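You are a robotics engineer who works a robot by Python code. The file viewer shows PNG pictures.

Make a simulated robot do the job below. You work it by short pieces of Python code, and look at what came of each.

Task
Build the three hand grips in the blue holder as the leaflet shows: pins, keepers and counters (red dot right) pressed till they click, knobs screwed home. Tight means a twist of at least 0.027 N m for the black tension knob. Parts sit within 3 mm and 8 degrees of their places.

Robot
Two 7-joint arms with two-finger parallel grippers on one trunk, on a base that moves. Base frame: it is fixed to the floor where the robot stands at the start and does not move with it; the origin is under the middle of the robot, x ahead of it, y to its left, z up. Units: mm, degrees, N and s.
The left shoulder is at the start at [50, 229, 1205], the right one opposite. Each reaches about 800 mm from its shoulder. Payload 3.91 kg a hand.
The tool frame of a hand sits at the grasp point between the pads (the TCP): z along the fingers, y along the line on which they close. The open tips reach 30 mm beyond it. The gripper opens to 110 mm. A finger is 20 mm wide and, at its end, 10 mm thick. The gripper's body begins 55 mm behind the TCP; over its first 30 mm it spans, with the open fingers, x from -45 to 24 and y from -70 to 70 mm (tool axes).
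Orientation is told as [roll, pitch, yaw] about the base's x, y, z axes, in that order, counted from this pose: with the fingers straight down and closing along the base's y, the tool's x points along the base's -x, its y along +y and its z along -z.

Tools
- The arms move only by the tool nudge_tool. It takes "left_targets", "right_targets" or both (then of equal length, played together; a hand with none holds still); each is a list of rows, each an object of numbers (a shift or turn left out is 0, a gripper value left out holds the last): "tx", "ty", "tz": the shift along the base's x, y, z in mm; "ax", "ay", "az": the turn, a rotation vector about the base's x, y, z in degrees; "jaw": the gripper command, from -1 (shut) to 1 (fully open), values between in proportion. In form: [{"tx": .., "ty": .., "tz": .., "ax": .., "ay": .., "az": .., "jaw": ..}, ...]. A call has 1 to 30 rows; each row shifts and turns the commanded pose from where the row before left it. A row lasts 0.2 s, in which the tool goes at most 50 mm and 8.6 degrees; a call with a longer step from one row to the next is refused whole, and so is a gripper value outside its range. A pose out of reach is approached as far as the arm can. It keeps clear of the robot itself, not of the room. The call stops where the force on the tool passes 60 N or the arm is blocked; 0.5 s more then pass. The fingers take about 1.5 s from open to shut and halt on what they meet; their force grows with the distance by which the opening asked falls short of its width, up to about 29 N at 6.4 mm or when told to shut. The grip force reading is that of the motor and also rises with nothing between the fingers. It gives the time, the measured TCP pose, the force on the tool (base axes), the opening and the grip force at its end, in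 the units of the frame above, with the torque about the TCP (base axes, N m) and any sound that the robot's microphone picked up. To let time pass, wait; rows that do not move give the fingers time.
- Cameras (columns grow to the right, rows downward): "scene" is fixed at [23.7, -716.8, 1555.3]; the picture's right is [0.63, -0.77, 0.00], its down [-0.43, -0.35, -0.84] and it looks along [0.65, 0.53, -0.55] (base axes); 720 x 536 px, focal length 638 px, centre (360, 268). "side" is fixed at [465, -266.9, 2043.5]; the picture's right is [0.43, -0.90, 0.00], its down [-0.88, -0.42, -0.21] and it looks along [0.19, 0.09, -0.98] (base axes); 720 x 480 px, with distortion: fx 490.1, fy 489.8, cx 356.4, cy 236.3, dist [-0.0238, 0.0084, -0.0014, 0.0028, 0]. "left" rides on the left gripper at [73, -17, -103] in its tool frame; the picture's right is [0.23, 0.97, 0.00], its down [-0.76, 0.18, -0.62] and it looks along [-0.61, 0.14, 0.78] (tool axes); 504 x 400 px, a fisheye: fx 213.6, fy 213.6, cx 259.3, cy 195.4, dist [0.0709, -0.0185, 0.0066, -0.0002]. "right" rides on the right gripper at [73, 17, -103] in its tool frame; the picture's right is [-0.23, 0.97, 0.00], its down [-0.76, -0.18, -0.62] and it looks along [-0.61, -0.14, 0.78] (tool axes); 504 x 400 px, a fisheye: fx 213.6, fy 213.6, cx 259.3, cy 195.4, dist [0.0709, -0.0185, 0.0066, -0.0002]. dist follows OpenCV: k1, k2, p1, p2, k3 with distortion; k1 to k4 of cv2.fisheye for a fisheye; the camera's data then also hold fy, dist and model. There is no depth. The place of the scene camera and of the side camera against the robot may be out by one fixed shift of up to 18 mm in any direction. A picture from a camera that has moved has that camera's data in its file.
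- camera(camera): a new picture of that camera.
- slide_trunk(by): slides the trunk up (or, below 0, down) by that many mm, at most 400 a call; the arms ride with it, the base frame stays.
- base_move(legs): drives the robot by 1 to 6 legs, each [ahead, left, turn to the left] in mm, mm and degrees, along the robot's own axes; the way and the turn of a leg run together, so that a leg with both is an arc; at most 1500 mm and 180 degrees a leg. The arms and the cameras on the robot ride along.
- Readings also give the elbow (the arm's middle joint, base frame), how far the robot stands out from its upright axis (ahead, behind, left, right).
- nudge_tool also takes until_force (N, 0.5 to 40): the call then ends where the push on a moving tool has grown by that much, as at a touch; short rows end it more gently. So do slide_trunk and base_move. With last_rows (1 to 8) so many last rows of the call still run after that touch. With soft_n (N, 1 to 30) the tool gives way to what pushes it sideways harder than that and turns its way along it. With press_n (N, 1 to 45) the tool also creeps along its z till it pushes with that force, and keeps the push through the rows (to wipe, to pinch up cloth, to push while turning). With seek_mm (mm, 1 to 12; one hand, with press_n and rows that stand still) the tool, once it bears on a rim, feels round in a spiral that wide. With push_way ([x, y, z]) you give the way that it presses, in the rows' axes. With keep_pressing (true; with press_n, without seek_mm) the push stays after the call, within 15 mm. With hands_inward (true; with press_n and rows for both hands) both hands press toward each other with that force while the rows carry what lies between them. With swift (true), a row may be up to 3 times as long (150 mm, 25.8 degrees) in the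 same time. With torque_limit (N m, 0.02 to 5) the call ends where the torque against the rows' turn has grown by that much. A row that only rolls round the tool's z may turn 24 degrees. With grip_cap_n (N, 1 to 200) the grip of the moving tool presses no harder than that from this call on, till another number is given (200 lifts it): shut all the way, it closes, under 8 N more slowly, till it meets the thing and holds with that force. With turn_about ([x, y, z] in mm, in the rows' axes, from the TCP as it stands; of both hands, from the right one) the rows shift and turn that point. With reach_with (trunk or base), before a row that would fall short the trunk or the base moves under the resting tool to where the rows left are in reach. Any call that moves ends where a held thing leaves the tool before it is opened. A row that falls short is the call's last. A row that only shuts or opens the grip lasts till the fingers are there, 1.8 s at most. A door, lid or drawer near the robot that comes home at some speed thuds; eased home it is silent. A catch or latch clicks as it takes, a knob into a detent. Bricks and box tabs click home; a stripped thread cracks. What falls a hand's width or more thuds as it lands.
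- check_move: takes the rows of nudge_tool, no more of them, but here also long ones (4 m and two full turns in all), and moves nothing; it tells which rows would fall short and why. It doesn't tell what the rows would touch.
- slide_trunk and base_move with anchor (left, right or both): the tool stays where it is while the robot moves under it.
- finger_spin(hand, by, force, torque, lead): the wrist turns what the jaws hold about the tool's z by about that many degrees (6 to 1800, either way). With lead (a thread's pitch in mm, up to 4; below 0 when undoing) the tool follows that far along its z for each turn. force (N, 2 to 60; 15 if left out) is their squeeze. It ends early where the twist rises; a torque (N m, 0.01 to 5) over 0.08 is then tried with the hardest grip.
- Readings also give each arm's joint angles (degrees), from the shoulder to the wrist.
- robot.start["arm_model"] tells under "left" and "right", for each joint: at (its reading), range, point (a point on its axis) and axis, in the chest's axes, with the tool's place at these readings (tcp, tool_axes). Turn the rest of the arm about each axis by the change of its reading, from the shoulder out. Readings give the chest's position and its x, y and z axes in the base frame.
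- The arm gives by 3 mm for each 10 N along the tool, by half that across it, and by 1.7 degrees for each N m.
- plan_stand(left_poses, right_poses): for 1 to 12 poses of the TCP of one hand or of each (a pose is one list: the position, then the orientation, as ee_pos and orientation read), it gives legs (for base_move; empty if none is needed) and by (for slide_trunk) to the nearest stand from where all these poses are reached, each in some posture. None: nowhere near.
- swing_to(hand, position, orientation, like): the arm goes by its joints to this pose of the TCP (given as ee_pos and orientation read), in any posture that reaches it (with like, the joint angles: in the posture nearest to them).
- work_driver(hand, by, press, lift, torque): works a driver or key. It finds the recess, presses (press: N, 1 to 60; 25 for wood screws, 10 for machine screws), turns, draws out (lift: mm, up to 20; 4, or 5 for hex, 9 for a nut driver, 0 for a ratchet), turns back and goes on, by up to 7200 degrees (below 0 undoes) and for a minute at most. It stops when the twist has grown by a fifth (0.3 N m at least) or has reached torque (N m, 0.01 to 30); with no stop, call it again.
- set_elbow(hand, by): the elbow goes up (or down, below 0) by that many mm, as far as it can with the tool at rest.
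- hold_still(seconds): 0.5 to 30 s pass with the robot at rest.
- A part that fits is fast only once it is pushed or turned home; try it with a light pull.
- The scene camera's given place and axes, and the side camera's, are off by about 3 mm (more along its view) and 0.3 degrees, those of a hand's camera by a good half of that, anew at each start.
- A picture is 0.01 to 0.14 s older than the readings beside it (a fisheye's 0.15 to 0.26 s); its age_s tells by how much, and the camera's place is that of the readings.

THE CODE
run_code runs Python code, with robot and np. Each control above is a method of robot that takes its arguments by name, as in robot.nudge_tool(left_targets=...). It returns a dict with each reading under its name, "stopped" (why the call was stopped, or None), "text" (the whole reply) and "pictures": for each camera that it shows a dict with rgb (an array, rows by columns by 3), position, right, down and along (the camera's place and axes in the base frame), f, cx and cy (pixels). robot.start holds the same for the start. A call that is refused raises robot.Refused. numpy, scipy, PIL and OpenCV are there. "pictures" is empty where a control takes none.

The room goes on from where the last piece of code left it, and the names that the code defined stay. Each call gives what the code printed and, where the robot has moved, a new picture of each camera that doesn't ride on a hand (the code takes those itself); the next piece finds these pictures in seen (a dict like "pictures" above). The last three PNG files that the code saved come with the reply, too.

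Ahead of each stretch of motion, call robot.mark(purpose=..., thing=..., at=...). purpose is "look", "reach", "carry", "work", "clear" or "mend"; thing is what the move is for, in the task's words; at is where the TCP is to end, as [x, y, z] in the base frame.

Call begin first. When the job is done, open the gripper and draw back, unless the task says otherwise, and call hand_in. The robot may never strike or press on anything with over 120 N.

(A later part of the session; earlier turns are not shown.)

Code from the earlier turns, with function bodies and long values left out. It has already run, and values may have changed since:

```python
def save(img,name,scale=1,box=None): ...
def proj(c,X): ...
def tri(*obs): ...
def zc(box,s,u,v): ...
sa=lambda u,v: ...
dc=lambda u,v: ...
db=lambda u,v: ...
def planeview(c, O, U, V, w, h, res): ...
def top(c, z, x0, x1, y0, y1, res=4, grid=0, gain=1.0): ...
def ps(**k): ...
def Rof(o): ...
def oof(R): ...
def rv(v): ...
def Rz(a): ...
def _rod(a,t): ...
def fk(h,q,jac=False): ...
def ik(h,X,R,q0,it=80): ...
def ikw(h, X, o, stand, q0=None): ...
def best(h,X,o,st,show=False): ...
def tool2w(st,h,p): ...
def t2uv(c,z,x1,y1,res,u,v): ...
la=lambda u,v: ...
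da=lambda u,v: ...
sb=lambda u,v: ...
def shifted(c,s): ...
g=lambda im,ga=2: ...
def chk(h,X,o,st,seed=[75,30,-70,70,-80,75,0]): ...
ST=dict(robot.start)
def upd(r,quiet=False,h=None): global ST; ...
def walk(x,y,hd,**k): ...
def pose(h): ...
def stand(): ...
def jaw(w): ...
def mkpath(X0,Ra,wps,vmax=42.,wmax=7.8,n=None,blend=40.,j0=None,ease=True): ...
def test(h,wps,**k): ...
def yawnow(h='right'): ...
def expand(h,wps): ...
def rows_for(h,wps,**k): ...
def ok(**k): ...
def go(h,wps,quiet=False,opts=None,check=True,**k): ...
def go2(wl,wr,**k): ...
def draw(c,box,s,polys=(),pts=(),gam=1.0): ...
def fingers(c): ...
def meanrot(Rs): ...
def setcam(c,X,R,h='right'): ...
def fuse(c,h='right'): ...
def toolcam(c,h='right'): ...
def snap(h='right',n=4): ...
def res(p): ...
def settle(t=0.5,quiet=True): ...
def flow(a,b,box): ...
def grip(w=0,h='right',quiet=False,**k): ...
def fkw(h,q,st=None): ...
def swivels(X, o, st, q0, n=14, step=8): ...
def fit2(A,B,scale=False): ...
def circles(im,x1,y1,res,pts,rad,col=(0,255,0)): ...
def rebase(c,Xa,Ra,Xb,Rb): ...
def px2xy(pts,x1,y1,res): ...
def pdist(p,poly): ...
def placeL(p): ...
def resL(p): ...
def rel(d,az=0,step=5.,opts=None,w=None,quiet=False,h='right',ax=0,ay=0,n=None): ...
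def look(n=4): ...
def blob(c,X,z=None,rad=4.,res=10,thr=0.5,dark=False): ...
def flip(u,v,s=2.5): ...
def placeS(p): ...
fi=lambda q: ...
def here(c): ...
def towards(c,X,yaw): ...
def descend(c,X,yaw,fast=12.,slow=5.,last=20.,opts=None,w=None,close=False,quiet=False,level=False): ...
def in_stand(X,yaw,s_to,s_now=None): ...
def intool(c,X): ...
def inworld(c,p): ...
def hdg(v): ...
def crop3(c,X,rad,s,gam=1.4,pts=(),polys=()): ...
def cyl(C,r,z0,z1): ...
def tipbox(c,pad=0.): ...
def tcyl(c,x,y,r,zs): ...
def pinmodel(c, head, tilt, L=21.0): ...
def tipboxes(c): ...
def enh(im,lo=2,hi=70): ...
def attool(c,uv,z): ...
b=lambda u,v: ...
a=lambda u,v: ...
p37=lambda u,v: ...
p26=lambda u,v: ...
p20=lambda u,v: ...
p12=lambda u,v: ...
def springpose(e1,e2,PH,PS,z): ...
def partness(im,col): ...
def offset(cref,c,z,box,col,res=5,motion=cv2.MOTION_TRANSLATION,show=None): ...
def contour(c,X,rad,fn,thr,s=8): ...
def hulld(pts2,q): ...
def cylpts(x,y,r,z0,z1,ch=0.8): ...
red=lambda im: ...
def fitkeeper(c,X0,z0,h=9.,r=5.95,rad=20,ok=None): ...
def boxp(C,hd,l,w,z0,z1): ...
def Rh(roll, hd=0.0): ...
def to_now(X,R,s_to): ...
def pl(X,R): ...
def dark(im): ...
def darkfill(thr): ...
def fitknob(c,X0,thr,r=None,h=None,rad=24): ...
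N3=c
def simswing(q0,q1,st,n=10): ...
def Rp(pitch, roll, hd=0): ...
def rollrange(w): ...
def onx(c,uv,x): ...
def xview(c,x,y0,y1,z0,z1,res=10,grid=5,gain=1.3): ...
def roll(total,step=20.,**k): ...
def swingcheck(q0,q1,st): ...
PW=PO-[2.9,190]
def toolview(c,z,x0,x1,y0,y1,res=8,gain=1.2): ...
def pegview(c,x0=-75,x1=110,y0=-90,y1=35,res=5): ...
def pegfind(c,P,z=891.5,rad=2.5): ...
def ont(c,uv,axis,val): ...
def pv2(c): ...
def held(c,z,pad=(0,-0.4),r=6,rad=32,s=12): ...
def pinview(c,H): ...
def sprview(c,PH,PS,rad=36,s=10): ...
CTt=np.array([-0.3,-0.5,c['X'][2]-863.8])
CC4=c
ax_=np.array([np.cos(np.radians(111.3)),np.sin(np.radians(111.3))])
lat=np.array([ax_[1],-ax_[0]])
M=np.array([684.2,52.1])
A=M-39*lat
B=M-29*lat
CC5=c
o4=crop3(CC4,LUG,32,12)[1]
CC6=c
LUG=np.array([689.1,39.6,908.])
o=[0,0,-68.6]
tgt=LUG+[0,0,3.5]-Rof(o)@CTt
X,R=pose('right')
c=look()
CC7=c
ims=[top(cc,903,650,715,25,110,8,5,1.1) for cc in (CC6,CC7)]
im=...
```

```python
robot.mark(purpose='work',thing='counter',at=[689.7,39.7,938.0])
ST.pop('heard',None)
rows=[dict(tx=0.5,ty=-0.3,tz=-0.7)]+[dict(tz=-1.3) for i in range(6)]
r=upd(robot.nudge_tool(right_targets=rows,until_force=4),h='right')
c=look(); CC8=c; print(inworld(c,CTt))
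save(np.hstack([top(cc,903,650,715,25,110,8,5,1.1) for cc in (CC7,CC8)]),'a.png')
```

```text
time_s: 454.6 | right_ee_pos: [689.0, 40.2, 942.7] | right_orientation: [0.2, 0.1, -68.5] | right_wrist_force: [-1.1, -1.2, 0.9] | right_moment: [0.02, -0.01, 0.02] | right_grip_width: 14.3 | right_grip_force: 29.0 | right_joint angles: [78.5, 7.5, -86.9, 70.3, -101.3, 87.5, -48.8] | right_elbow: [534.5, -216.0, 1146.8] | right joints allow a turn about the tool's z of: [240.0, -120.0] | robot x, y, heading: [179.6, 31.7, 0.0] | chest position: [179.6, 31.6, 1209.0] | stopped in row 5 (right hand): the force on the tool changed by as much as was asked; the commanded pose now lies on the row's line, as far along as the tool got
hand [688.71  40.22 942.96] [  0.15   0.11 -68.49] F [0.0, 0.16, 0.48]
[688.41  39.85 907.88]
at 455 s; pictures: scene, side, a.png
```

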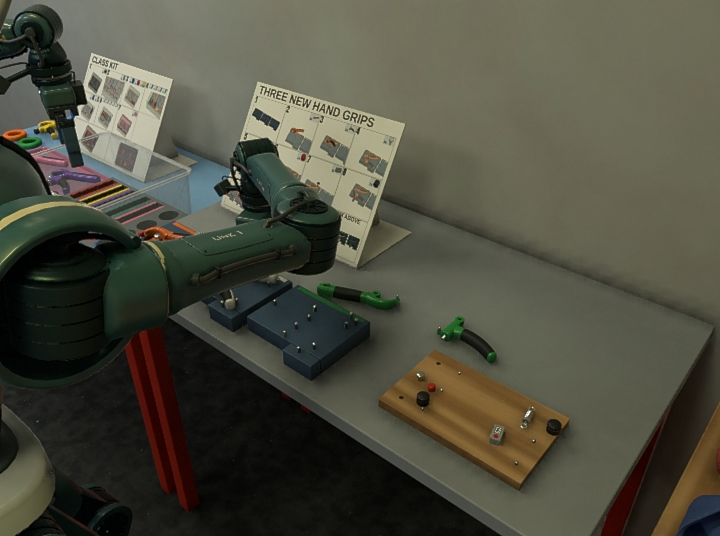

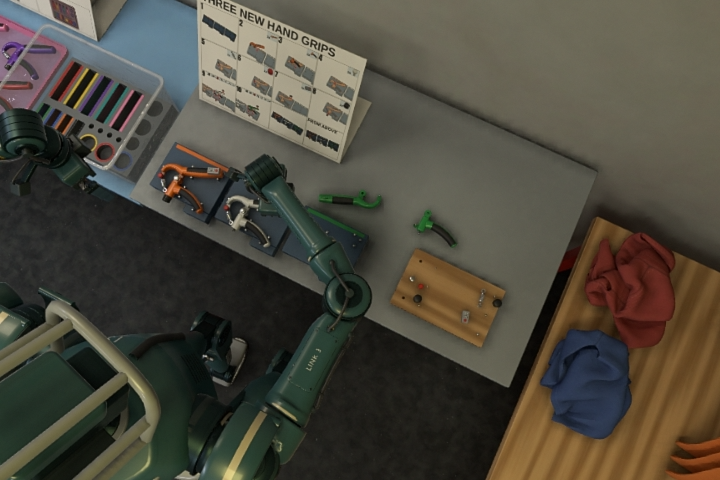

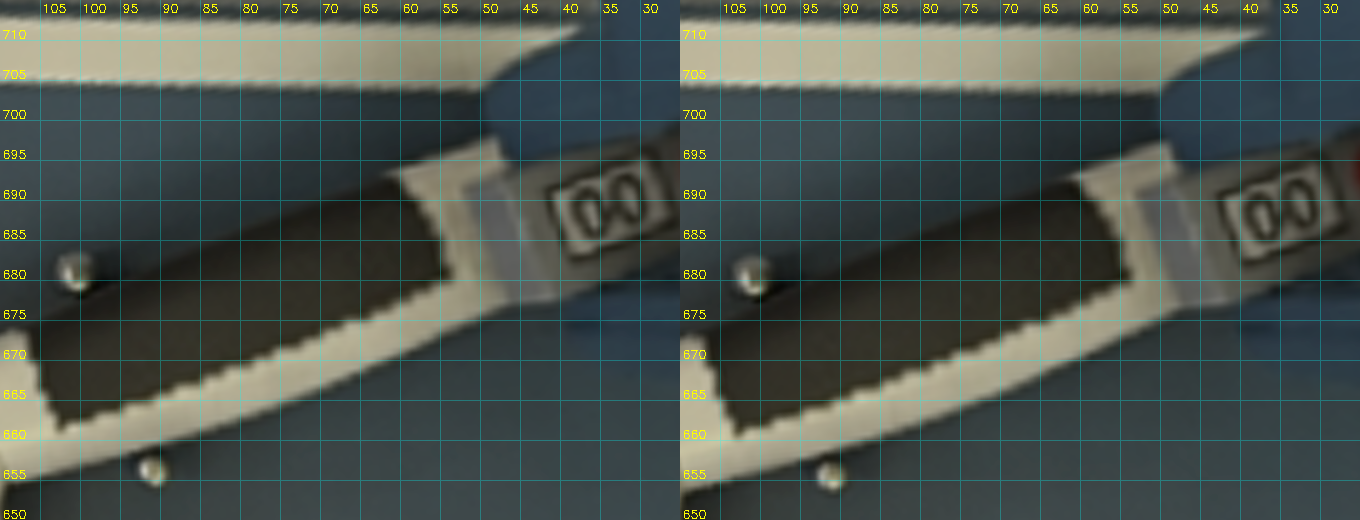

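```python
r=upd(robot.nudge_tool(right_targets=[dict(tx=1.0,ty=-0.2,tz=0.4),dict(tz=0.)]),h='right',quiet=True)
r=upd(robot.nudge_tool(right_targets=[{'tz':0.}]*3,press_n=20,seek_mm=2.5),h='right')
c=look(); CC9=c; print(inworld(c,CTt))
save(np.hstack([top(cc,903,650,715,25,110,8,5,1.1) for cc in (CC8,CC9)]),'a.png')
```

```text
time_s: 457.4 | right_ee_pos: [690.5, 39.8, 938.0] | right_orientation: [-0.6, -0.1, -68.5] | right_wrist_force: [-2.2, -1.8, 1.5] | right_mean force: [-0.71, -1.56, 7.06] | right_moment: [-0.02, 0.06, -0.02] | right_grip_width: 14.3 | right_grip_force: 28.7 | right_joint angles: [78.3, 6.8, -87.2, 68.6, -101.1, 87.6, -49.7] | right_elbow: [535.5, -211.1, 1146.6] | right joints allow a turn about the tool's z of: [240.0, -120.0] | the right tool went since the first touch: [0.1, 0.0, -0.7] | robot x, y, heading: [179.6, 31.7, 0.0] | chest position: [178.6, 32.1, 1208.3] | heard: snap | stopped in row 3 (right hand): it sank and bears again, or is held from two sides; the commanded pose is now the measured one
hand [690.92  39.42 938.27] [ -0.62  -0.12 -68.52] F [-2.17, -2.21, 3.0]
[690.24  38.75 903.2 ]
at 458 s; pictures: scene, side, a.png
```

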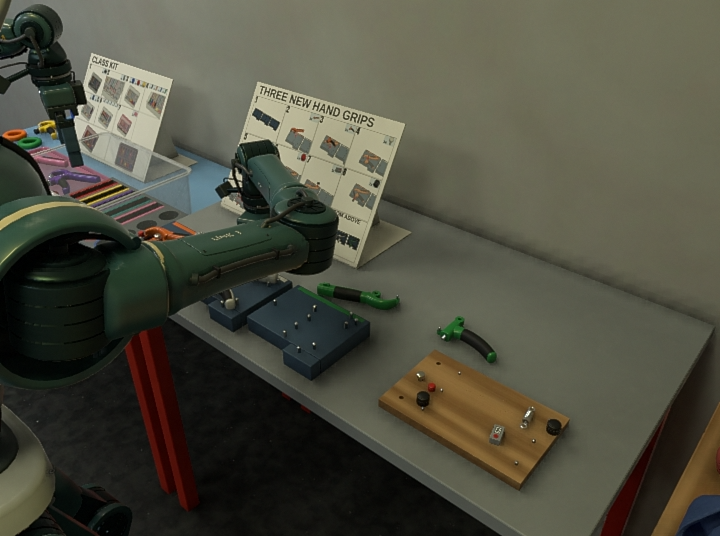

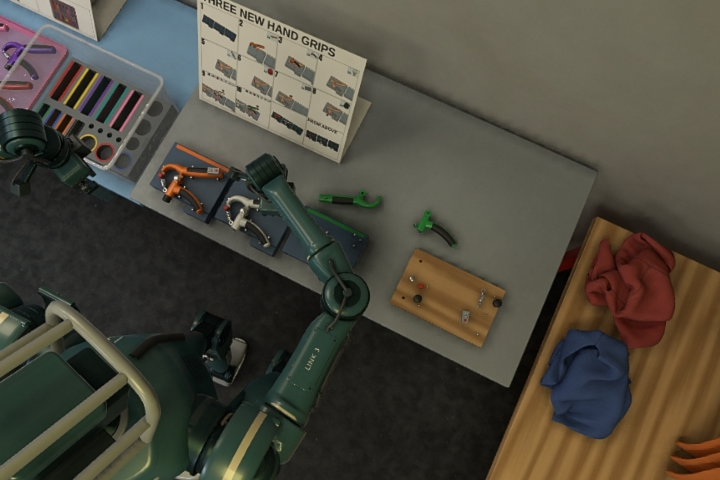

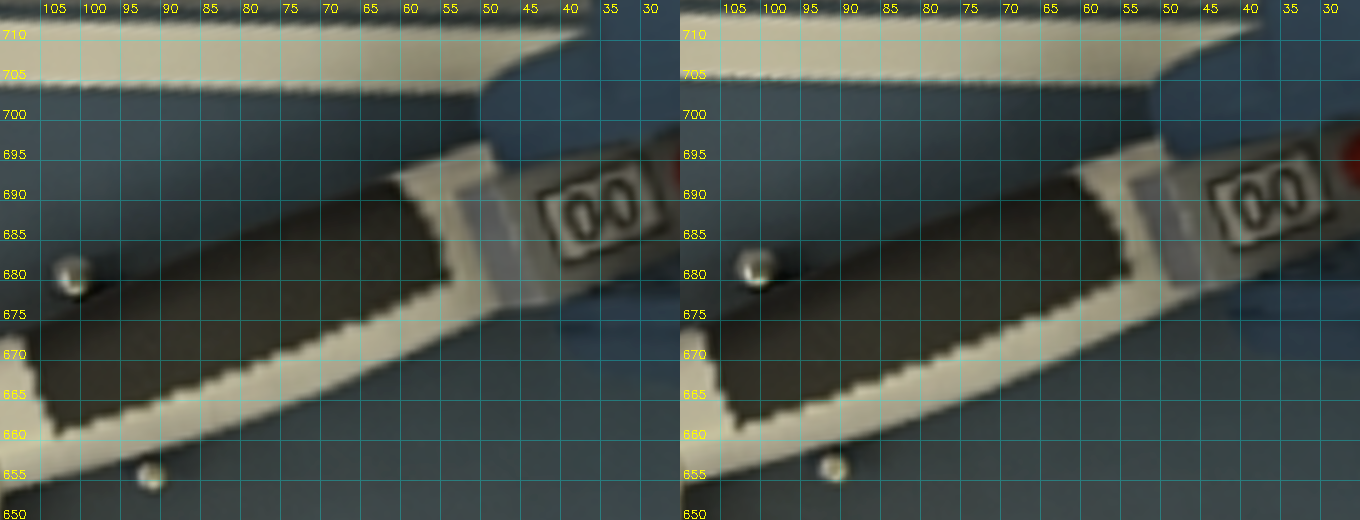

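```python
X,R=pose('right')
robot.mark(purpose='clear',thing='counter',at=[float(X[0]),float(X[1]),975.])
r=upd(robot.nudge_tool(right_targets=[{'jaw':jaw(21)},{'tz':5.}]),h='right',quiet=True)
robot.mark(purpose='reach',thing='knob',at=[626.,-356.,898.])
r=go('right',[([X[0],X[1],978],[0,0,-68.5],21),([634,-315,976],[0,0,-134],30),([626,-354,936],[0,0,-141],30)])
c=look(); NW1=c
for thr in (50,56): print(fitknob(c,[626,-356],thr))
p,_=fitknob(c,[626,-356],53)
save(crop3(c,[626,-356,874],40,10,polys=cyl(p[:2],9.7,863.8,877.8),gam=1.6)[0],'a.png')
s2=snap('side',n=4); s1=snap('scene',n=4); save(np.hstack([crop3(s1,[650,190,890],70,5,gam=1.4)[0],crop3(s2,[650,190,890],70,5,gam=1.4)[0]]),'c.png')
```

```text
time_s: 462.5 | right_ee_pos: [623.0, -355.8, 936.2] | right_orientation: [0.3, 0.2, -141.3] | right_wrist_force: [-0.1, 0.2, -0.3] | right_moment: [-0.04, -0.01, -0.01] | right_grip_width: 30.4 | right_grip_force: 0.0 | right_joint angles: [69.8, 69.3, -79.7, 97.8, -98.4, 82.2, -10.3] | right_elbow: [353.3, -482.0, 1167.2] | right joints allow a turn about the tool's z of: [180.0, -160.0] | robot x, y, heading: [179.6, 31.7, 0.0] | chest position: [180.4, 32.3, 1209.1]
hand [ 623.16 -356.01  935.95] [   0.26    0.25 -141.16] F [-0.18, 0.32, 0.02]
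(array([ 627.74, -355.11,    9.43,   14.41]), np.float64(0.10459128387613248))
(array([ 627.66, -355.19,    9.7 ,   13.93]), np.float64(0.12048854067624859))
at 463 s; pictures: scene, side, a.png, c.png
```

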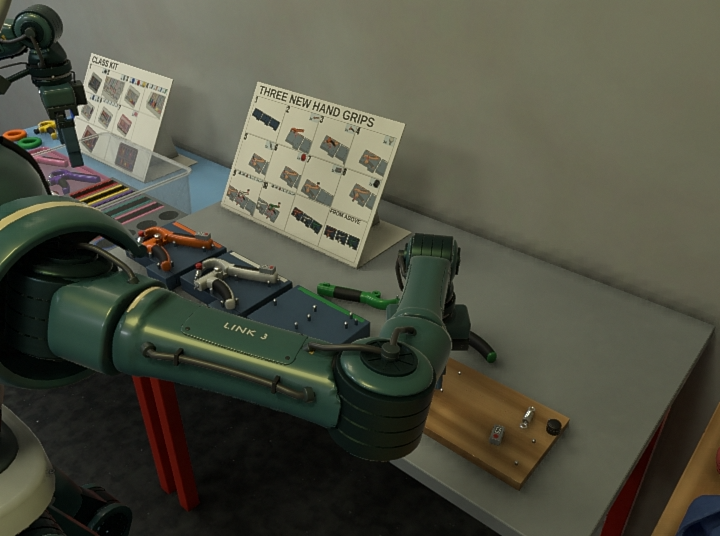

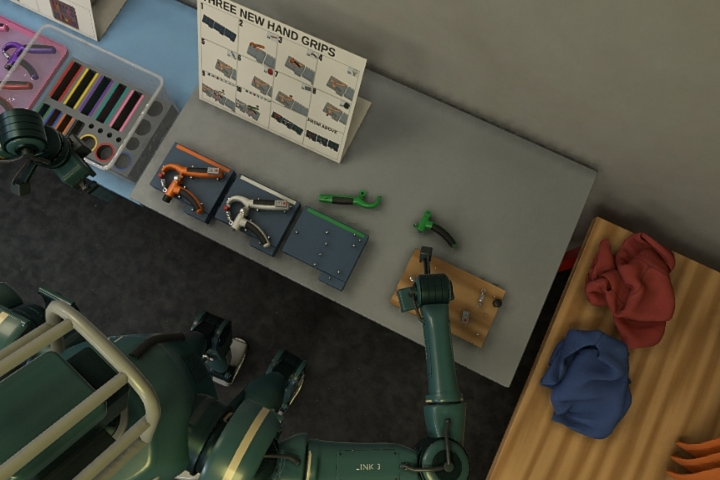

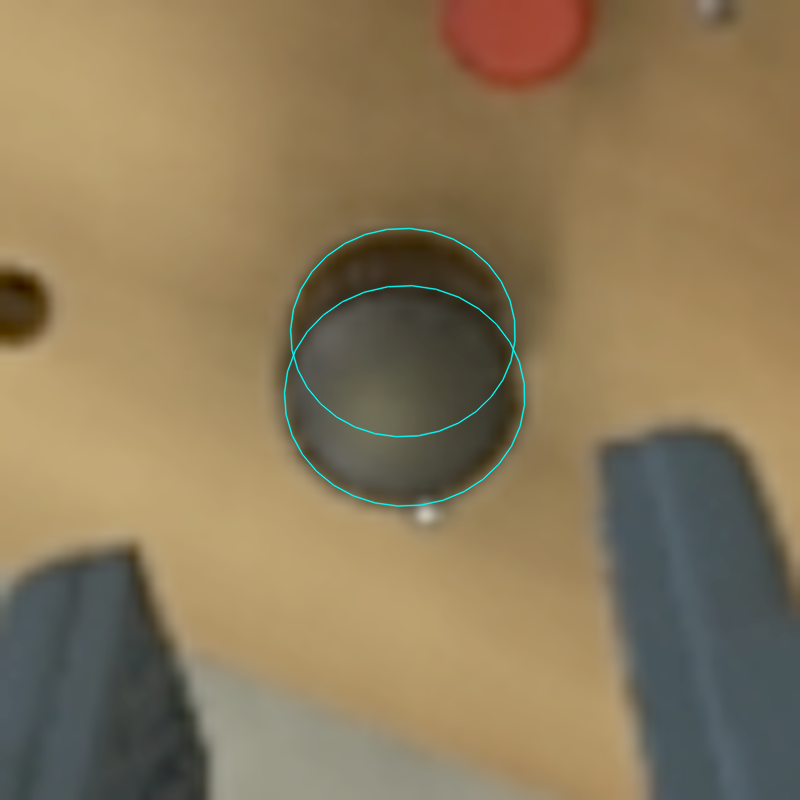

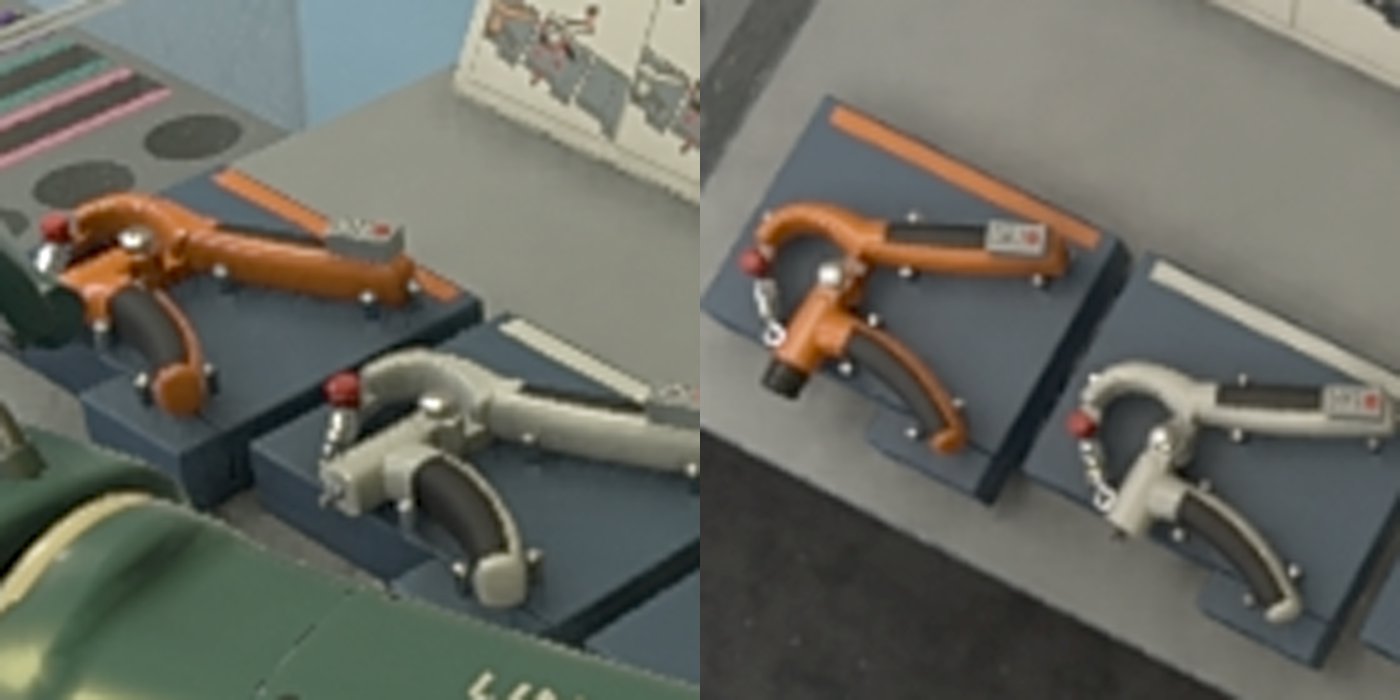

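```python
r=descend(NW1,[626.4,-355.9,899.0],-141,fast=8,slow=4,last=12,opts=dict(until_force=3))
c=look(); NW2=c
def knobview(c,x=0,y=-0.4): return crop3(c,inworld(c,[0,0,25]),30,12,polys=tcyl(c,x,y,9.7,[c['X'][2]-863.8,c['X'][2]-877.8]),gam=1.8)[0]
save(np.hstack([knobview(N3),knobview(c)]),'a.png')
```

```text
time_s: 464.9 | right_ee_pos: [627.6, -353.2, 899.8] | right_orientation: [0.3, 0.3, -141.1] | right_wrist_force: [0.4, 0.2, -0.9] | right_moment: [0.0, -0.01, 0.03] | right_grip_width: 30.4 | right_grip_force: 0.1 | right_joint angles: [66.3, 66.9, -81.0, 94.8, -100.6, 77.7, -10.6] | right_elbow: [356.1, -474.3, 1156.3] | right joints allow a turn about the tool's z of: [180.0, -160.0] | robot x, y, heading: [179.6, 31.7, 0.0] | chest position: [180.4, 32.2, 1209.1]
hand [ 627.98 -353.43  899.45] [   0.25    0.27 -141.1 ] F [0.33, 0.72, -0.49]
at 465 s; pictures: scene, side, a.png
```

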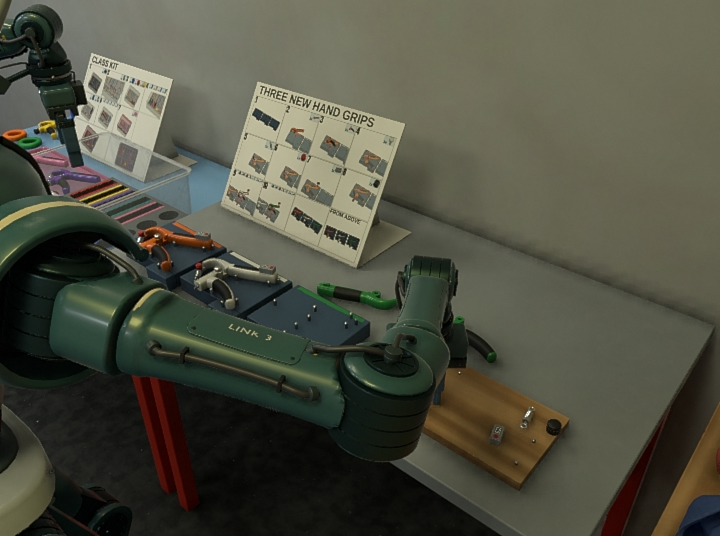

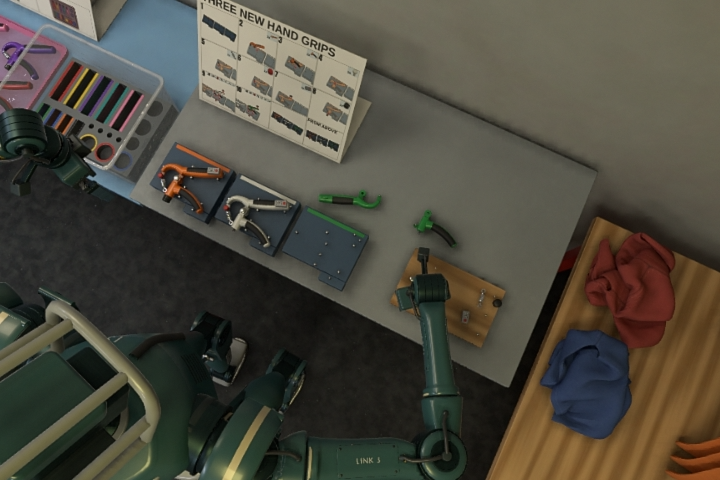

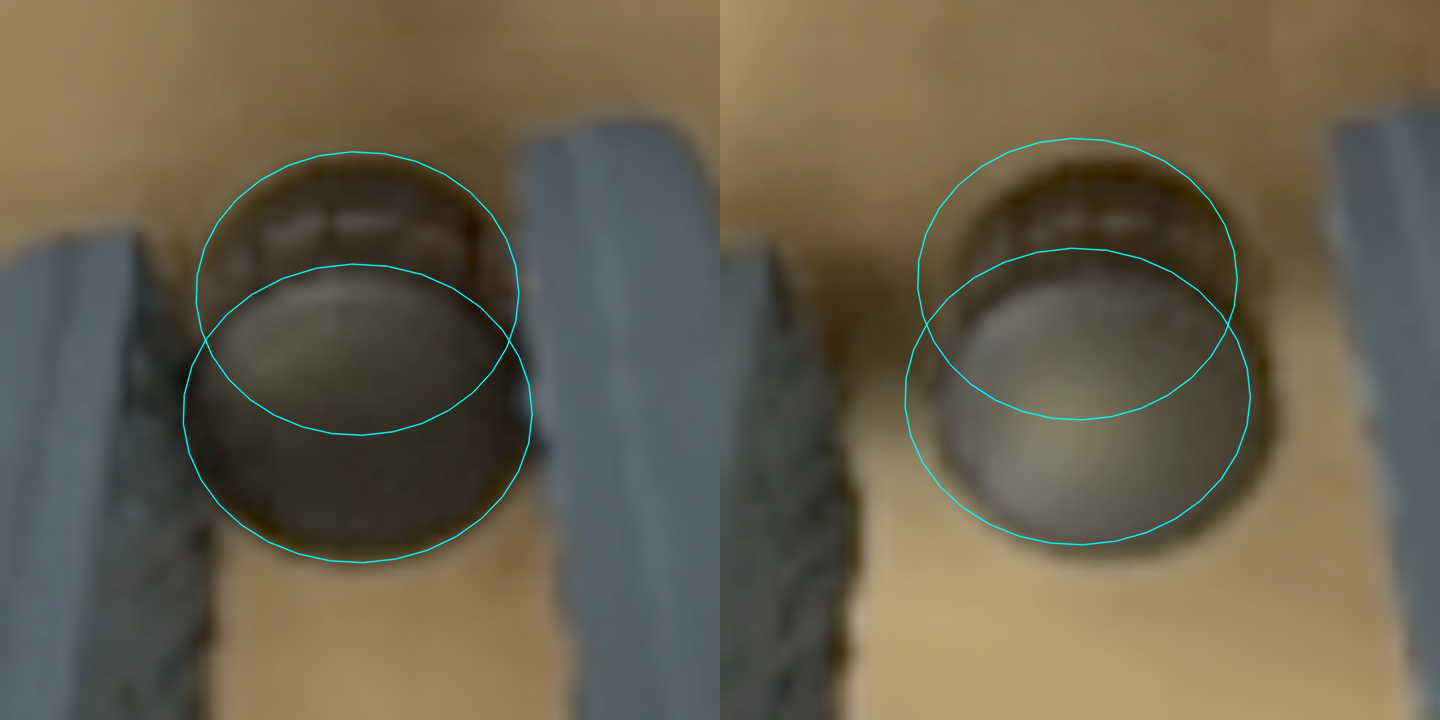

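```python
r=upd(robot.nudge_tool(right_targets=[{'tx':0.0,'ty':-1.8,'tz':0.},{'jaw':-1.}]),h='right')
c=snap(); NW3=c; print(c['X'])
save(np.hstack([knobview(N3),knobview(c)]),'a.png')
```

```text
time_s: 466.1 | right_ee_pos: [628.0, -353.6, 899.9] | right_orientation: [0.3, 0.3, -141.1] | right_wrist_force: [0.6, 0.5, 0.2] | right_moment: [-0.02, -0.01, 0.01] | right_grip_width: 18.2 | right_grip_force: 28.8 | right_joint angles: [66.3, 66.9, -81.0, 94.6, -100.6, 77.7, -10.7] | right_elbow: [356.1, -474.3, 1156.3] | right joints allow a turn about the tool's z of: [180.0, -160.0] | robot x, y, heading: [179.6, 31.7, 0.0] | chest position: [180.4, 32.3, 1209.1]
[ 628.34 -353.92  899.59]
at 466 s; pictures: scene, side, a.png
```

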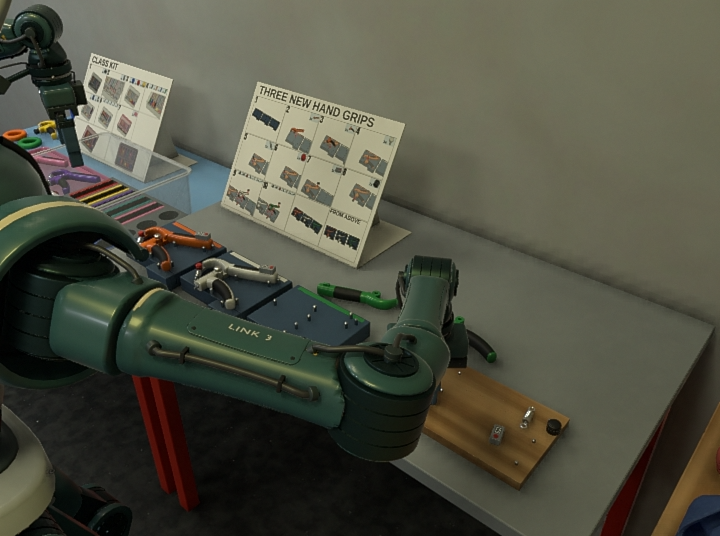

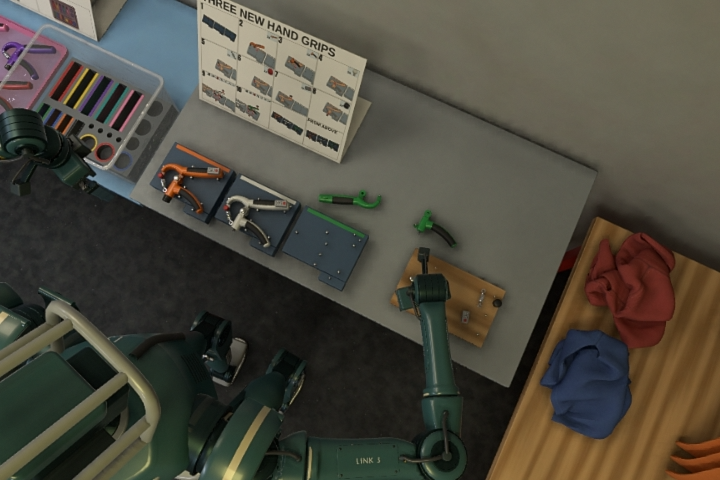

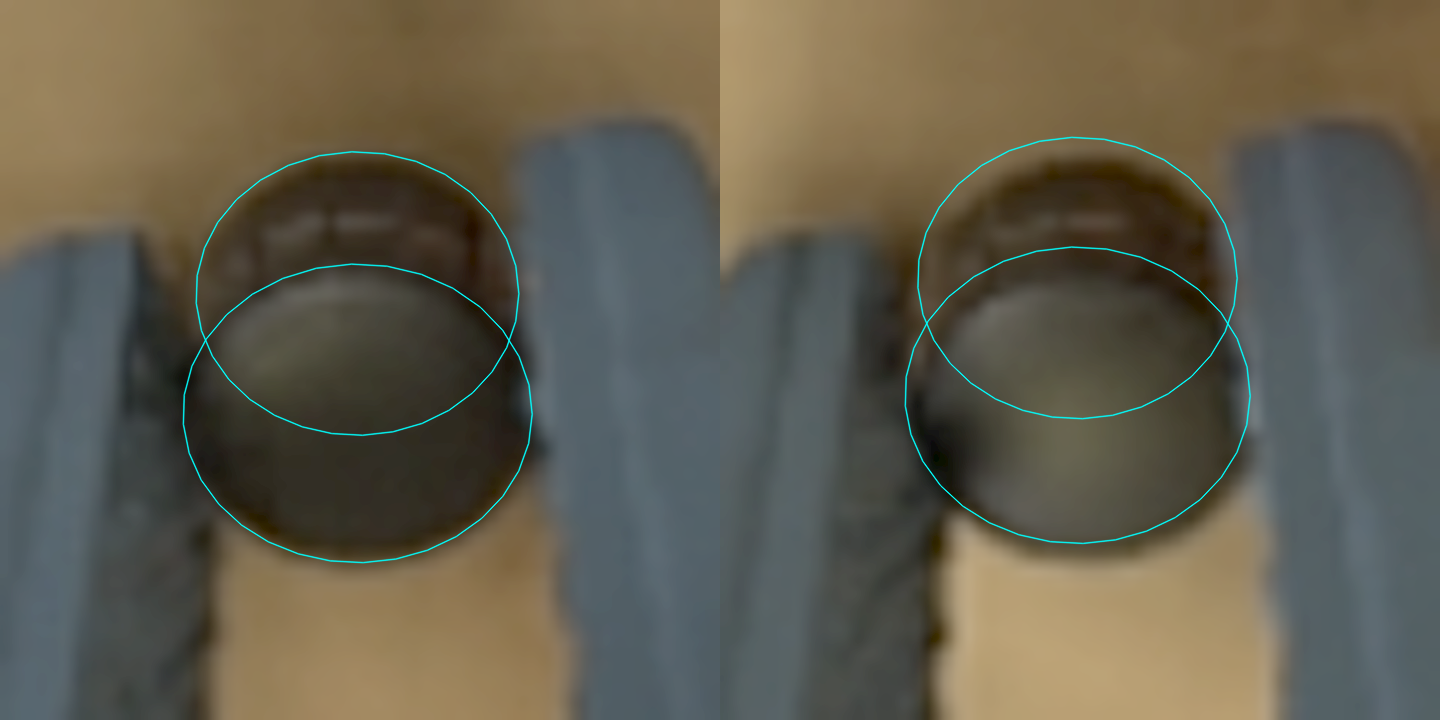

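```python
X,R=pose('right')
robot.mark(purpose='carry',thing='knob',at=[548.,117.5,893.])
r=go('right',[(X+[0,0,40],[0,0,-141]),(X+[-10,-25,100],[0,0,-130])],vmax=32)
r=walk(25,170,0)
sx,sy,_=ST['robot x, y, heading']
cands={
 'E':[([sx+470,sy-375,1000],Rp(20,-55,18)),([sx+475,sy-143,950],Rp(0,-30,10)),([505,112,903],Rh(-15)),([516,117.5,893],Rh(-15,-0.5))],
 'F':[([sx+500,sy-360,1000],Rp(15,-50,15)),([sx+480,sy-143,950],Rp(0,-30,8)),([505,112,903],Rh(-15)),([516,117.5,893],Rh(-15,-0.5))],
 'G':[([sx+490,sy-280,980],Rp(22,-45,28)),([sx+480,sy-120,940],Rp(0,-25,12)),([505,112,903],Rh(-15)),([516,117.5,893],Rh(-15,-0.5))],
}
for k in cands: print(k,*rollrange(cands[k]),sep='\n  ')
```

```text
time_s: 467.5 | right_ee_pos: [618.9, -379.7, 997.8] | right_orientation: [0.1, -0.5, -129.7] | right_wrist_force: [-0.8, -0.2, -0.1] | right_moment: [-0.04, 0.03, 0.04] | right_grip_width: 18.2 | right_grip_force: 29.1 | right_joint angles: [76.3, 72.5, -77.2, 97.9, -94.3, 90.7, -25.4] | right_elbow: [339.5, -486.3, 1187.7] | right joints allow a turn about the tool's z of: [190.0, -140.0] | robot x, y, heading: [179.6, 31.7, 0.0] | chest position: [179.0, 31.9, 1209.8]
time_s: 469.4 | left_ee_pos: [381.5, 502.4, 1130.8] | left_orientation: [-0.1, 0.0, -20.9] | left_wrist_force: [0.0, -0.7, 0.5] | left_moment: [-0.01, -0.02, -0.01] | left_grip_width: 110.2 | left_grip_force: 0.0 | left_joint angles: [114.7, 75.9, -95.6, 119.3, -75.4, 103.0, -156.5] | left_elbow: [161.5, 692.7, 1248.0] | right_ee_pos: [466.2, -242.9, 997.7] | right_orientation: [0.0, -0.6, -129.7] | right_wrist_force: [0.4, -0.7, -0.6] | right_moment: [0.01, -0.02, 0.03] | right_grip_width: 18.2 | right_grip_force: 29.2 | right_joint angles: [76.3, 72.5, -77.2, 97.8, -94.3, 90.7, -25.2] | right_elbow: [189.5, -351.3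, 1187.4] | robot x, y, heading: [27.5, 169.6, 0.3] | chest position: [25.5, 166.9, 1209.9]
E
  (20, "right hand would fall short: row 16, 17, 18, 19, 20, 21, 22, 23, 24, 25 (row 16: the arm would meet the robot's body; short by 28.0 mm and 4.0 degrees")
  (20, "right hand would fall short: row 16, 17, 18, 19, 20, 21, 22, 23, 24, 25 (row 16: the arm would meet the robot's body; short by 28.0 mm and 4.0 degrees")
F
  (20, "right hand would fall short: row 16, 17, 18, 19, 20, 21, 22, 23, 24, 25 (row 16: the arm would meet the robot's body; short by 40.0 mm and 5.0 degrees")
  (20, "right hand would fall short: row 16, 17, 18, 19, 20, 21, 22, 23, 24, 25 (row 16: the arm would meet the robot's body; short by 40.0 mm and 5.0 degrees")
G
  (19, "right hand would fall short: row 15, 16, 17, 18, 19, 20, 21, 22, 23, 24 (row 15: the arm would meet the robot's body; short by 13.0 mm and 3.0 degrees")
  (19, "right hand would fall short: row 15, 16, 17, 18, 19, 20, 21, 22, 23, 24 (row 15: the arm would meet the robot's body; short by 13.0 mm and 3.0 degrees")
at 469 s; pictures: scene, side
```

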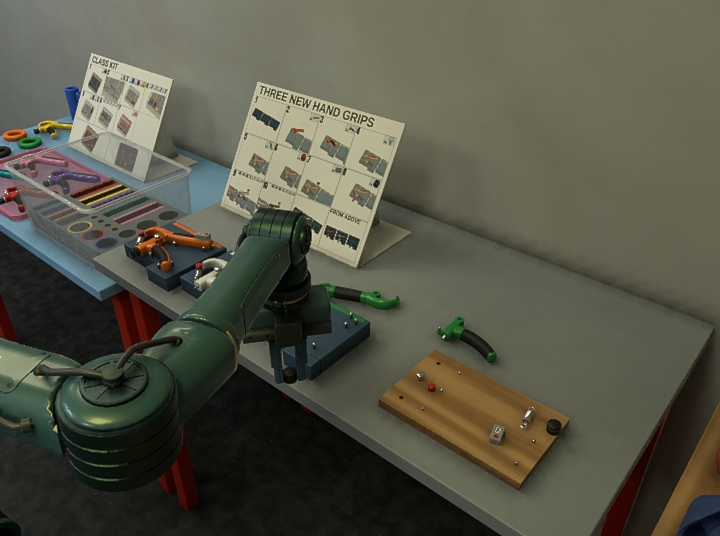

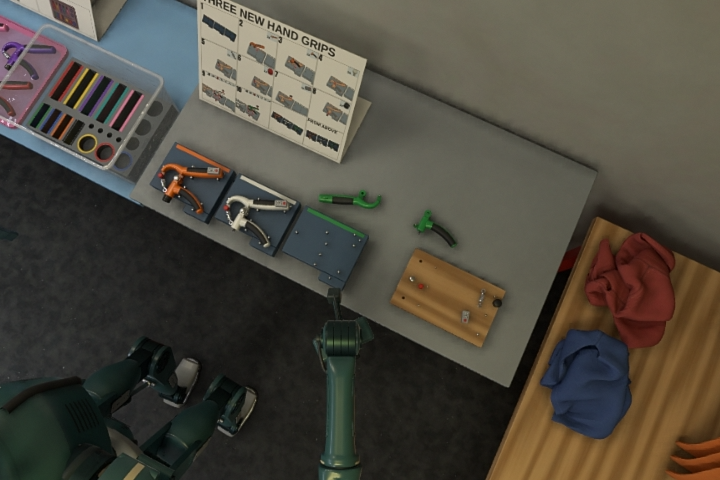

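```python
def tryw(w,extra=(),**k):
    rows=rows_for('right',w,**k)
    if len(rows)+len(extra)>30: rows=rows_for('right',w,n=30-len(extra))
    t=robot.check_move(right_targets=rows+list(extra))['text']
    return len(rows),('OK' if 'every row is in reach' in t else t[28:170])
ex=[dict(tx=36.)]+[dict(ax=60.)]*4
import itertools,time
t0=time.time()
for (dx,dy,z),(pt,hd),rl in itertools.product([(450,-400,990),(450,-330,980),(480,-250,980),(440,-200,960)],[(20,18),(10,10),(0,15),(10,35),(0,0)],[-50]):
    w=[([sx+dx,sy+dy,z],Rp(pt,rl,hd)),([sx+465,sy-110,935],Rp(0,-25,hd*0.5)),([505,112,903],Rh(-15)),([516,117.5,893],Rh(-15,-0.5))]
    print((dx,dy,z),(pt,hd),rl,tryw(w,ex,vmax=36,wmax=6.5))
print(time.time()-t0)
```

```text
(450, -400, 990) (20, 18) -50 (23, " row 19, 20, 21, 22, 23, 24, 25, 26, 27, 28 (row 19: the arm would meet the robot's body; short by 11.0 mm and 1.0 degrees; another posture of")
(450, -400, 990) (10, 10) -50 (24, " row 20, 21, 22, 23, 24, 25, 26, 27, 28, 29 (row 20: the arm would meet the robot's body; short by 29.0 mm and 3.0 degrees; another posture of")
(450, -400, 990) (0, 15) -50 (25, " row 21, 22, 23, 24, 25, 26, 27, 28, 29, 30 (row 21: the arm would meet the robot's body; short by 36.0 mm and 3.0 degrees; another posture of")
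(450, -400, 990) (10, 35) -50 (25, " row 21, 22, 23, 24, 25, 26, 27, 28, 29, 30 (row 21: the arm would meet the robot's body; short by 10.0 mm and 1.0 degrees; another posture of")
(450, -400, 990) (0, 0) -50 (25, " row 19, 20, 21, 22, 23, 24, 25, 26, 27, 28, 29, 30 (row 19: the arm would meet the robot's body; short by 11.0 mm and 1.0 degrees; another po")
(450, -330, 980) (20, 18) -50 (21, " row 17, 18, 19, 20, 21, 22, 23, 24, 25, 26 (row 17: the arm would meet the robot's body; short by 11.0 mm and 2.0 degrees; another posture of")
(450, -330, 980) (10, 10) -50 (22, " row 18, 19, 20, 21, 22, 23, 24, 25, 26, 27 (row 18: the arm would meet the robot's body; short by 34.0 mm and 4.0 degrees; another posture of")
(450, -330, 980) (0, 15) -50 (24, " row 20, 21, 22, 23, 24, 25, 26, 27, 28, 29 (row 20: the arm would meet the robot's body; short by 12.0 mm and 1.0 degrees; another posture of")
(450, -330, 980) (10, 35) -50 (25, " row 22, 23, 24, 25, 26, 27, 28, 29, 30 (row 22: the arm would meet the robot's body; short by 22.0 mm and 6.0 degrees; another posture of the")
(450, -330, 980) (0, 0) -50 (24, " row 18, 19, 20, 21, 22, 23, 24, 25, 26, 27, 28, 29 (row 18: the arm would meet the robot's body; short by 22.0 mm and 3.0 degrees; another po")
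(480, -250, 980) (20, 18) -50 (20, " row 16, 17, 18, 19, 20, 21, 22, 23, 24, 25 (row 16: the arm would meet the robot's body; short by 15.0 mm and 4.0 degrees; another posture of")
(480, -250, 980) (10, 10) -50 (20, " row 16, 17, 18, 19, 20, 21, 22, 23, 24, 25 (row 16: the arm would meet the robot's body; short by 33.0 mm and 6.0 degrees; another posture of")
(480, -250, 980) (0, 15) -50 (22, " row 18, 19, 20, 21, 22, 23, 24, 25, 26, 27 (row 18: the arm would meet the robot's body; short by 11.0 mm and 2.0 degrees; another posture of")
(480, -250, 980) (10, 35) -50 (23, " row 20, 21, 22, 23, 24, 25, 26, 27, 28 (row 20: the arm would meet the robot's body; short by 20.0 mm and 6.0 degrees; another posture of the")
(480, -250, 980) (0, 0) -50 (22, ' row 11, 12, 13, 14, 15, 16, 17, 18, 19, 20, 21, 22, 23, 24, 25, 26, 27 (row 11: joint 5 at its end (1 is at the shoulder); short by 10.0 mm a')
(440, -200, 960) (20, 18) -50 (20, " row 16, 17, 18, 19, 20, 21, 22, 23, 24, 25 (row 16: the arm would meet the robot's body; short by 19.0 mm and 7.0 degrees; another posture of")
(440, -200, 960) (10, 10) -50 (20, " row 14, 15, 16, 17, 18, 19, 20, 21, 22, 23, 24, 25 (row 14: the arm would meet the robot's body; short by 10.0 mm and 3.0 degrees; another po")
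(440, -200, 960) (0, 15) -50 (22, " row 18, 19, 20, 21, 22, 23, 24, 25, 26, 27 (row 18: the arm would meet the robot's body; short by 18.0 mm and 5.0 degrees; another posture of")
(440, -200, 960) (10, 35) -50 (23, " row 20, 21, 22, 23, 24, 25, 26, 27, 28 (row 20: the arm would meet the robot's body; short by 17.0 mm and 5.0 degrees; another posture of the")
(440, -200, 960) (0, 0) -50 (21, ' row 9, 10, 11, 12, 13, 14, 15, 16, 17, 18, 19, 20, 21, 22, 23, 24, 25, 26 (row 9: joint 5 at its end (1 is at the shoulder); short by 8.0 mm ')
58.13046360015869
at 469 s; pictures: scene, side
```

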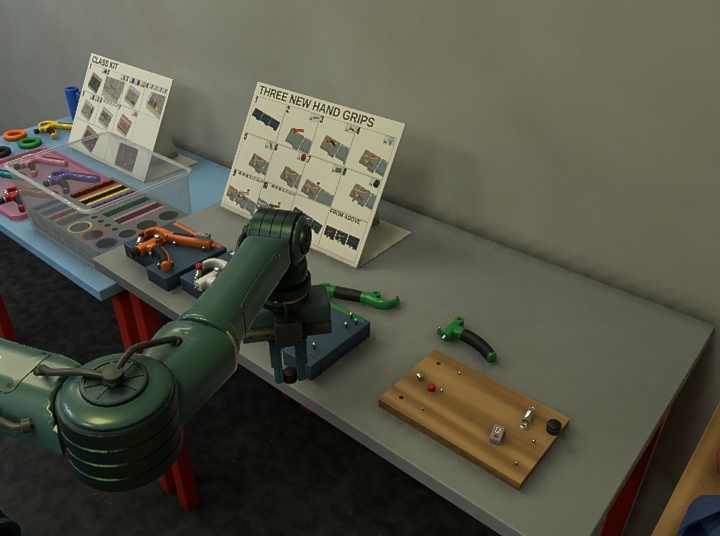

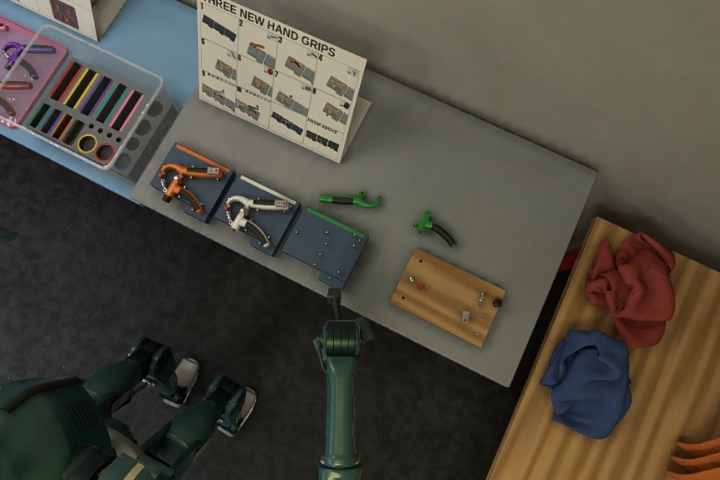

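```python
st=tuple(ST['robot x, y, heading'])+(ST['chest position'][2],)
q0=ST['right_joint angles']
def ikelbow(X,R,st,seed):
    q=chk('right',X,R,st,seed=seed); return q
for end,hd in (([490,110,1000],0),([500,60,1000],0),([500,20,980],5),([480,110,960],0)):
    q1=ikelbow(end,Rh(-15,hd),st,[40,25,-85,105,-50,-75,-100]); swingcheck(q0,q1,st)
simswing(q0,q1,st,8)
```

```text
[ 490  110 1000] [ 90.  75. -90.] [  27.21   25.7   -69.83  117.97  -52.23  -76.29 -116.6 ] 0.0 26.0 [ 216.98 -175.9   957.41]
  dev 71 sink 35 maxx 524 miny -240
[ 500   60 1000] [ 90.  75. -90.] [  29.32   35.83  -69.75  121.24  -48.54  -73.91 -111.1 ] 0.0 22.8 [ 214.15 -224.63  984.58]
  dev 76 sink 31 maxx 527 miny -240
[500  20 980] [ 90.  75. -85.] [  29.58   47.01  -71.97  121.62  -50.05  -65.13 -100.32] 0.0 22.4 [ 196.49 -272.27 1017.02]
  dev 67 sink 19 maxx 523 miny -240
[480 110 960] [ 90.  75. -90.] [  21.33   25.18  -69.4   113.42  -59.1   -72.67 -111.74] 0.0 30.6 [ 190.86 -173.46  943.71]
  dev 71 sink 13 maxx 523 miny -240
0.0 [ 469. -240.  998.] tip [ 469. -240.  964.] cam [ 540. -181. 1092.] wrist [ 470. -239. 1188.] elbow [ 190. -348. 1188.]
0.1 [ 505. -138.  962.] tip [ 510. -129.  929.] cam [ 539.  -92. 1080.] wrist [ 476. -190. 1142.] elbow [ 214. -335. 1165.]
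0.2 [521. -35. 947.] tip [530. -16. 921.] cam [ 521.  -20. 1079.] wrist [ 471. -141. 1098.] elbow [ 232. -319. 1137.]
0.4 [523.  53. 954.] tip [535.  79. 936.] cam [ 495.   31. 1081.] wrist [ 456.  -93. 1056.] elbow [ 244. -300. 1105.]
0.5 [520. 116. 974.] tip [536. 144. 966.] cam [ 467.   64. 1084.] wrist [ 432.  -46. 1021.] elbow [ 248. -279. 1070.]
0.6 [518. 148. 995.] tip [539. 175. 995.] cam [ 441.   86. 1083.] wrist [401.  -2. 993.] elbow [ 245. -255. 1035.]
0.8 [ 515.  152. 1003.] tip [ 542.  172. 1009.] cam [ 419.  100. 1077.] wrist [366.  39. 973.] elbow [ 234. -230. 1002.]
0.9 [506. 136. 992.] tip [538. 146. 997.] cam [ 401.  110. 1067.] wrist [328.  76. 962.] elbow [ 215. -202.  971.]
1.0 [480. 110. 960.] tip [514. 110. 960.] cam [ 385.  117. 1051.] wrist [290. 110. 960.] elbow [ 191. -173.  944.]
at 469 s; pictures: none, as the robot has not moved
```

```python
end=[490.,115.,950.]
q1=chk('right',end,Rh(-15),st,seed=[40,25,-85,105,-50,-75,-100]); swingcheck(q0,q1,st)
try:
    r=upd(robot.swing_to(hand='right',position=end,orientation=[float(v) for v in oof(Rh(-15))],like=[float(v) for v in q1]),h='right')
    print(tryw([([514,117.5,893],Rh(-15,-0.5))],ex))
except robot.Refused as e: print('refused',e)
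```

```text
[490. 115. 950.] [ 90.  75. -90.] [  22.32   23.95  -69.78  109.9   -59.29  -71.72 -109.82] 0.0 34.1 [ 196.21 -167.18  943.4 ]
  dev 69 sink 3 maxx 529 miny -240
refused it found no way there; nothing moved
at 469 s; pictures: scene, side
```

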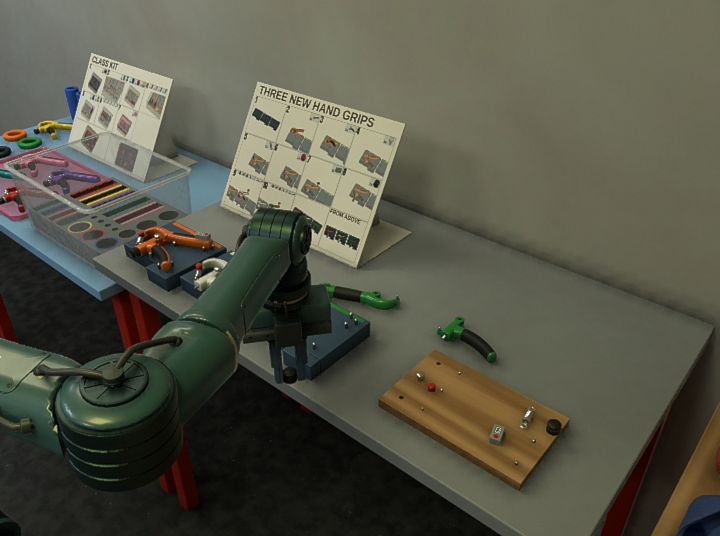

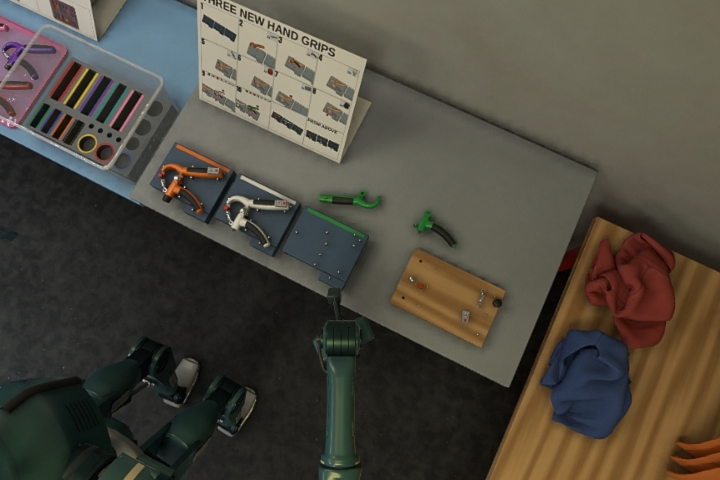

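```python
for wp in ([([sx+460,sy-340,985],Rp(15,-50,18)),([sx+470,sy-170,945],Rp(0,-20,6))],
           [([sx+470,sy-380,995],Rp(15,-50,15)),([sx+475,sy-180,950],Rp(0,-20,3))],
           [([sx+480,sy-270,980],Rp(18,-45,25)),([sx+475,sy-140,940],Rp(0,-20,8))]):
    print(tryw(wp,[],vmax=36,wmax=6.5),tryw(wp,[dict(ax=-50.)],vmax=36,wmax=6.5),tryw(wp,[dict(ax=-50.)]*3,vmax=36,wmax=6.5),tryw(wp,[dict(ax=60.)]*4,vmax=36,wmax=6.5),sep='\n   ')
```

```text
(19, " row 19 (row 19: the arm would meet the robot's body; short by 12.0 mm and 3.0 degrees; another posture of the arm reaches the last pose; with")
   (19, " row 19, 20 (row 19: the arm would meet the robot's body; short by 12.0 mm and 3.0 degrees; another posture of the arm reaches the last pose; ")
   (19, " row 19, 20, 21, 22 (row 19: the arm would meet the robot's body; short by 12.0 mm and 3.0 degrees; another posture of the arm reaches the las")
   (19, " row 19, 20, 21, 22, 23 (row 19: the arm would meet the robot's body; short by 12.0 mm and 3.0 degrees; another posture of the arm reaches the")
(19, " row 18, 19 (row 18: the arm would meet the robot's body; short by 11.0 mm and 2.0 degrees; another posture of the arm reaches the last pose; ")
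   (19, " row 18, 19, 20 (row 18: the arm would meet the robot's body; short by 11.0 mm and 2.0 degrees; another posture of the arm reaches the last po")
   (19, " row 18, 19, 20, 21, 22 (row 18: the arm would meet the robot's body; short by 11.0 mm and 2.0 degrees; another posture of the arm reaches the")
   (19, " row 18, 19, 20, 21, 22, 23 (row 18: the arm would meet the robot's body; short by 11.0 mm and 2.0 degrees; another posture of the arm reaches")
(19, " row 18, 19 (row 18: the arm would meet the robot's body; short by 4.0 mm and 1.0 degrees; another posture of the arm reaches the last pose; w")
   (19, " row 18, 19, 20 (row 18: the arm would meet the robot's body; short by 4.0 mm and 1.0 degrees; another posture of the arm reaches the last pos")
   (19, " row 18, 19, 20, 21, 22 (row 18: the arm would meet the robot's body; short by 4.0 mm and 1.0 degrees; another posture of the arm reaches the ")
   (19, " row 18, 19, 20, 21, 22, 23 (row 18: the arm would meet the robot's body; short by 4.0 mm and 1.0 degrees; another posture of the arm reaches ")
at 469 s; pictures: scene, side
```

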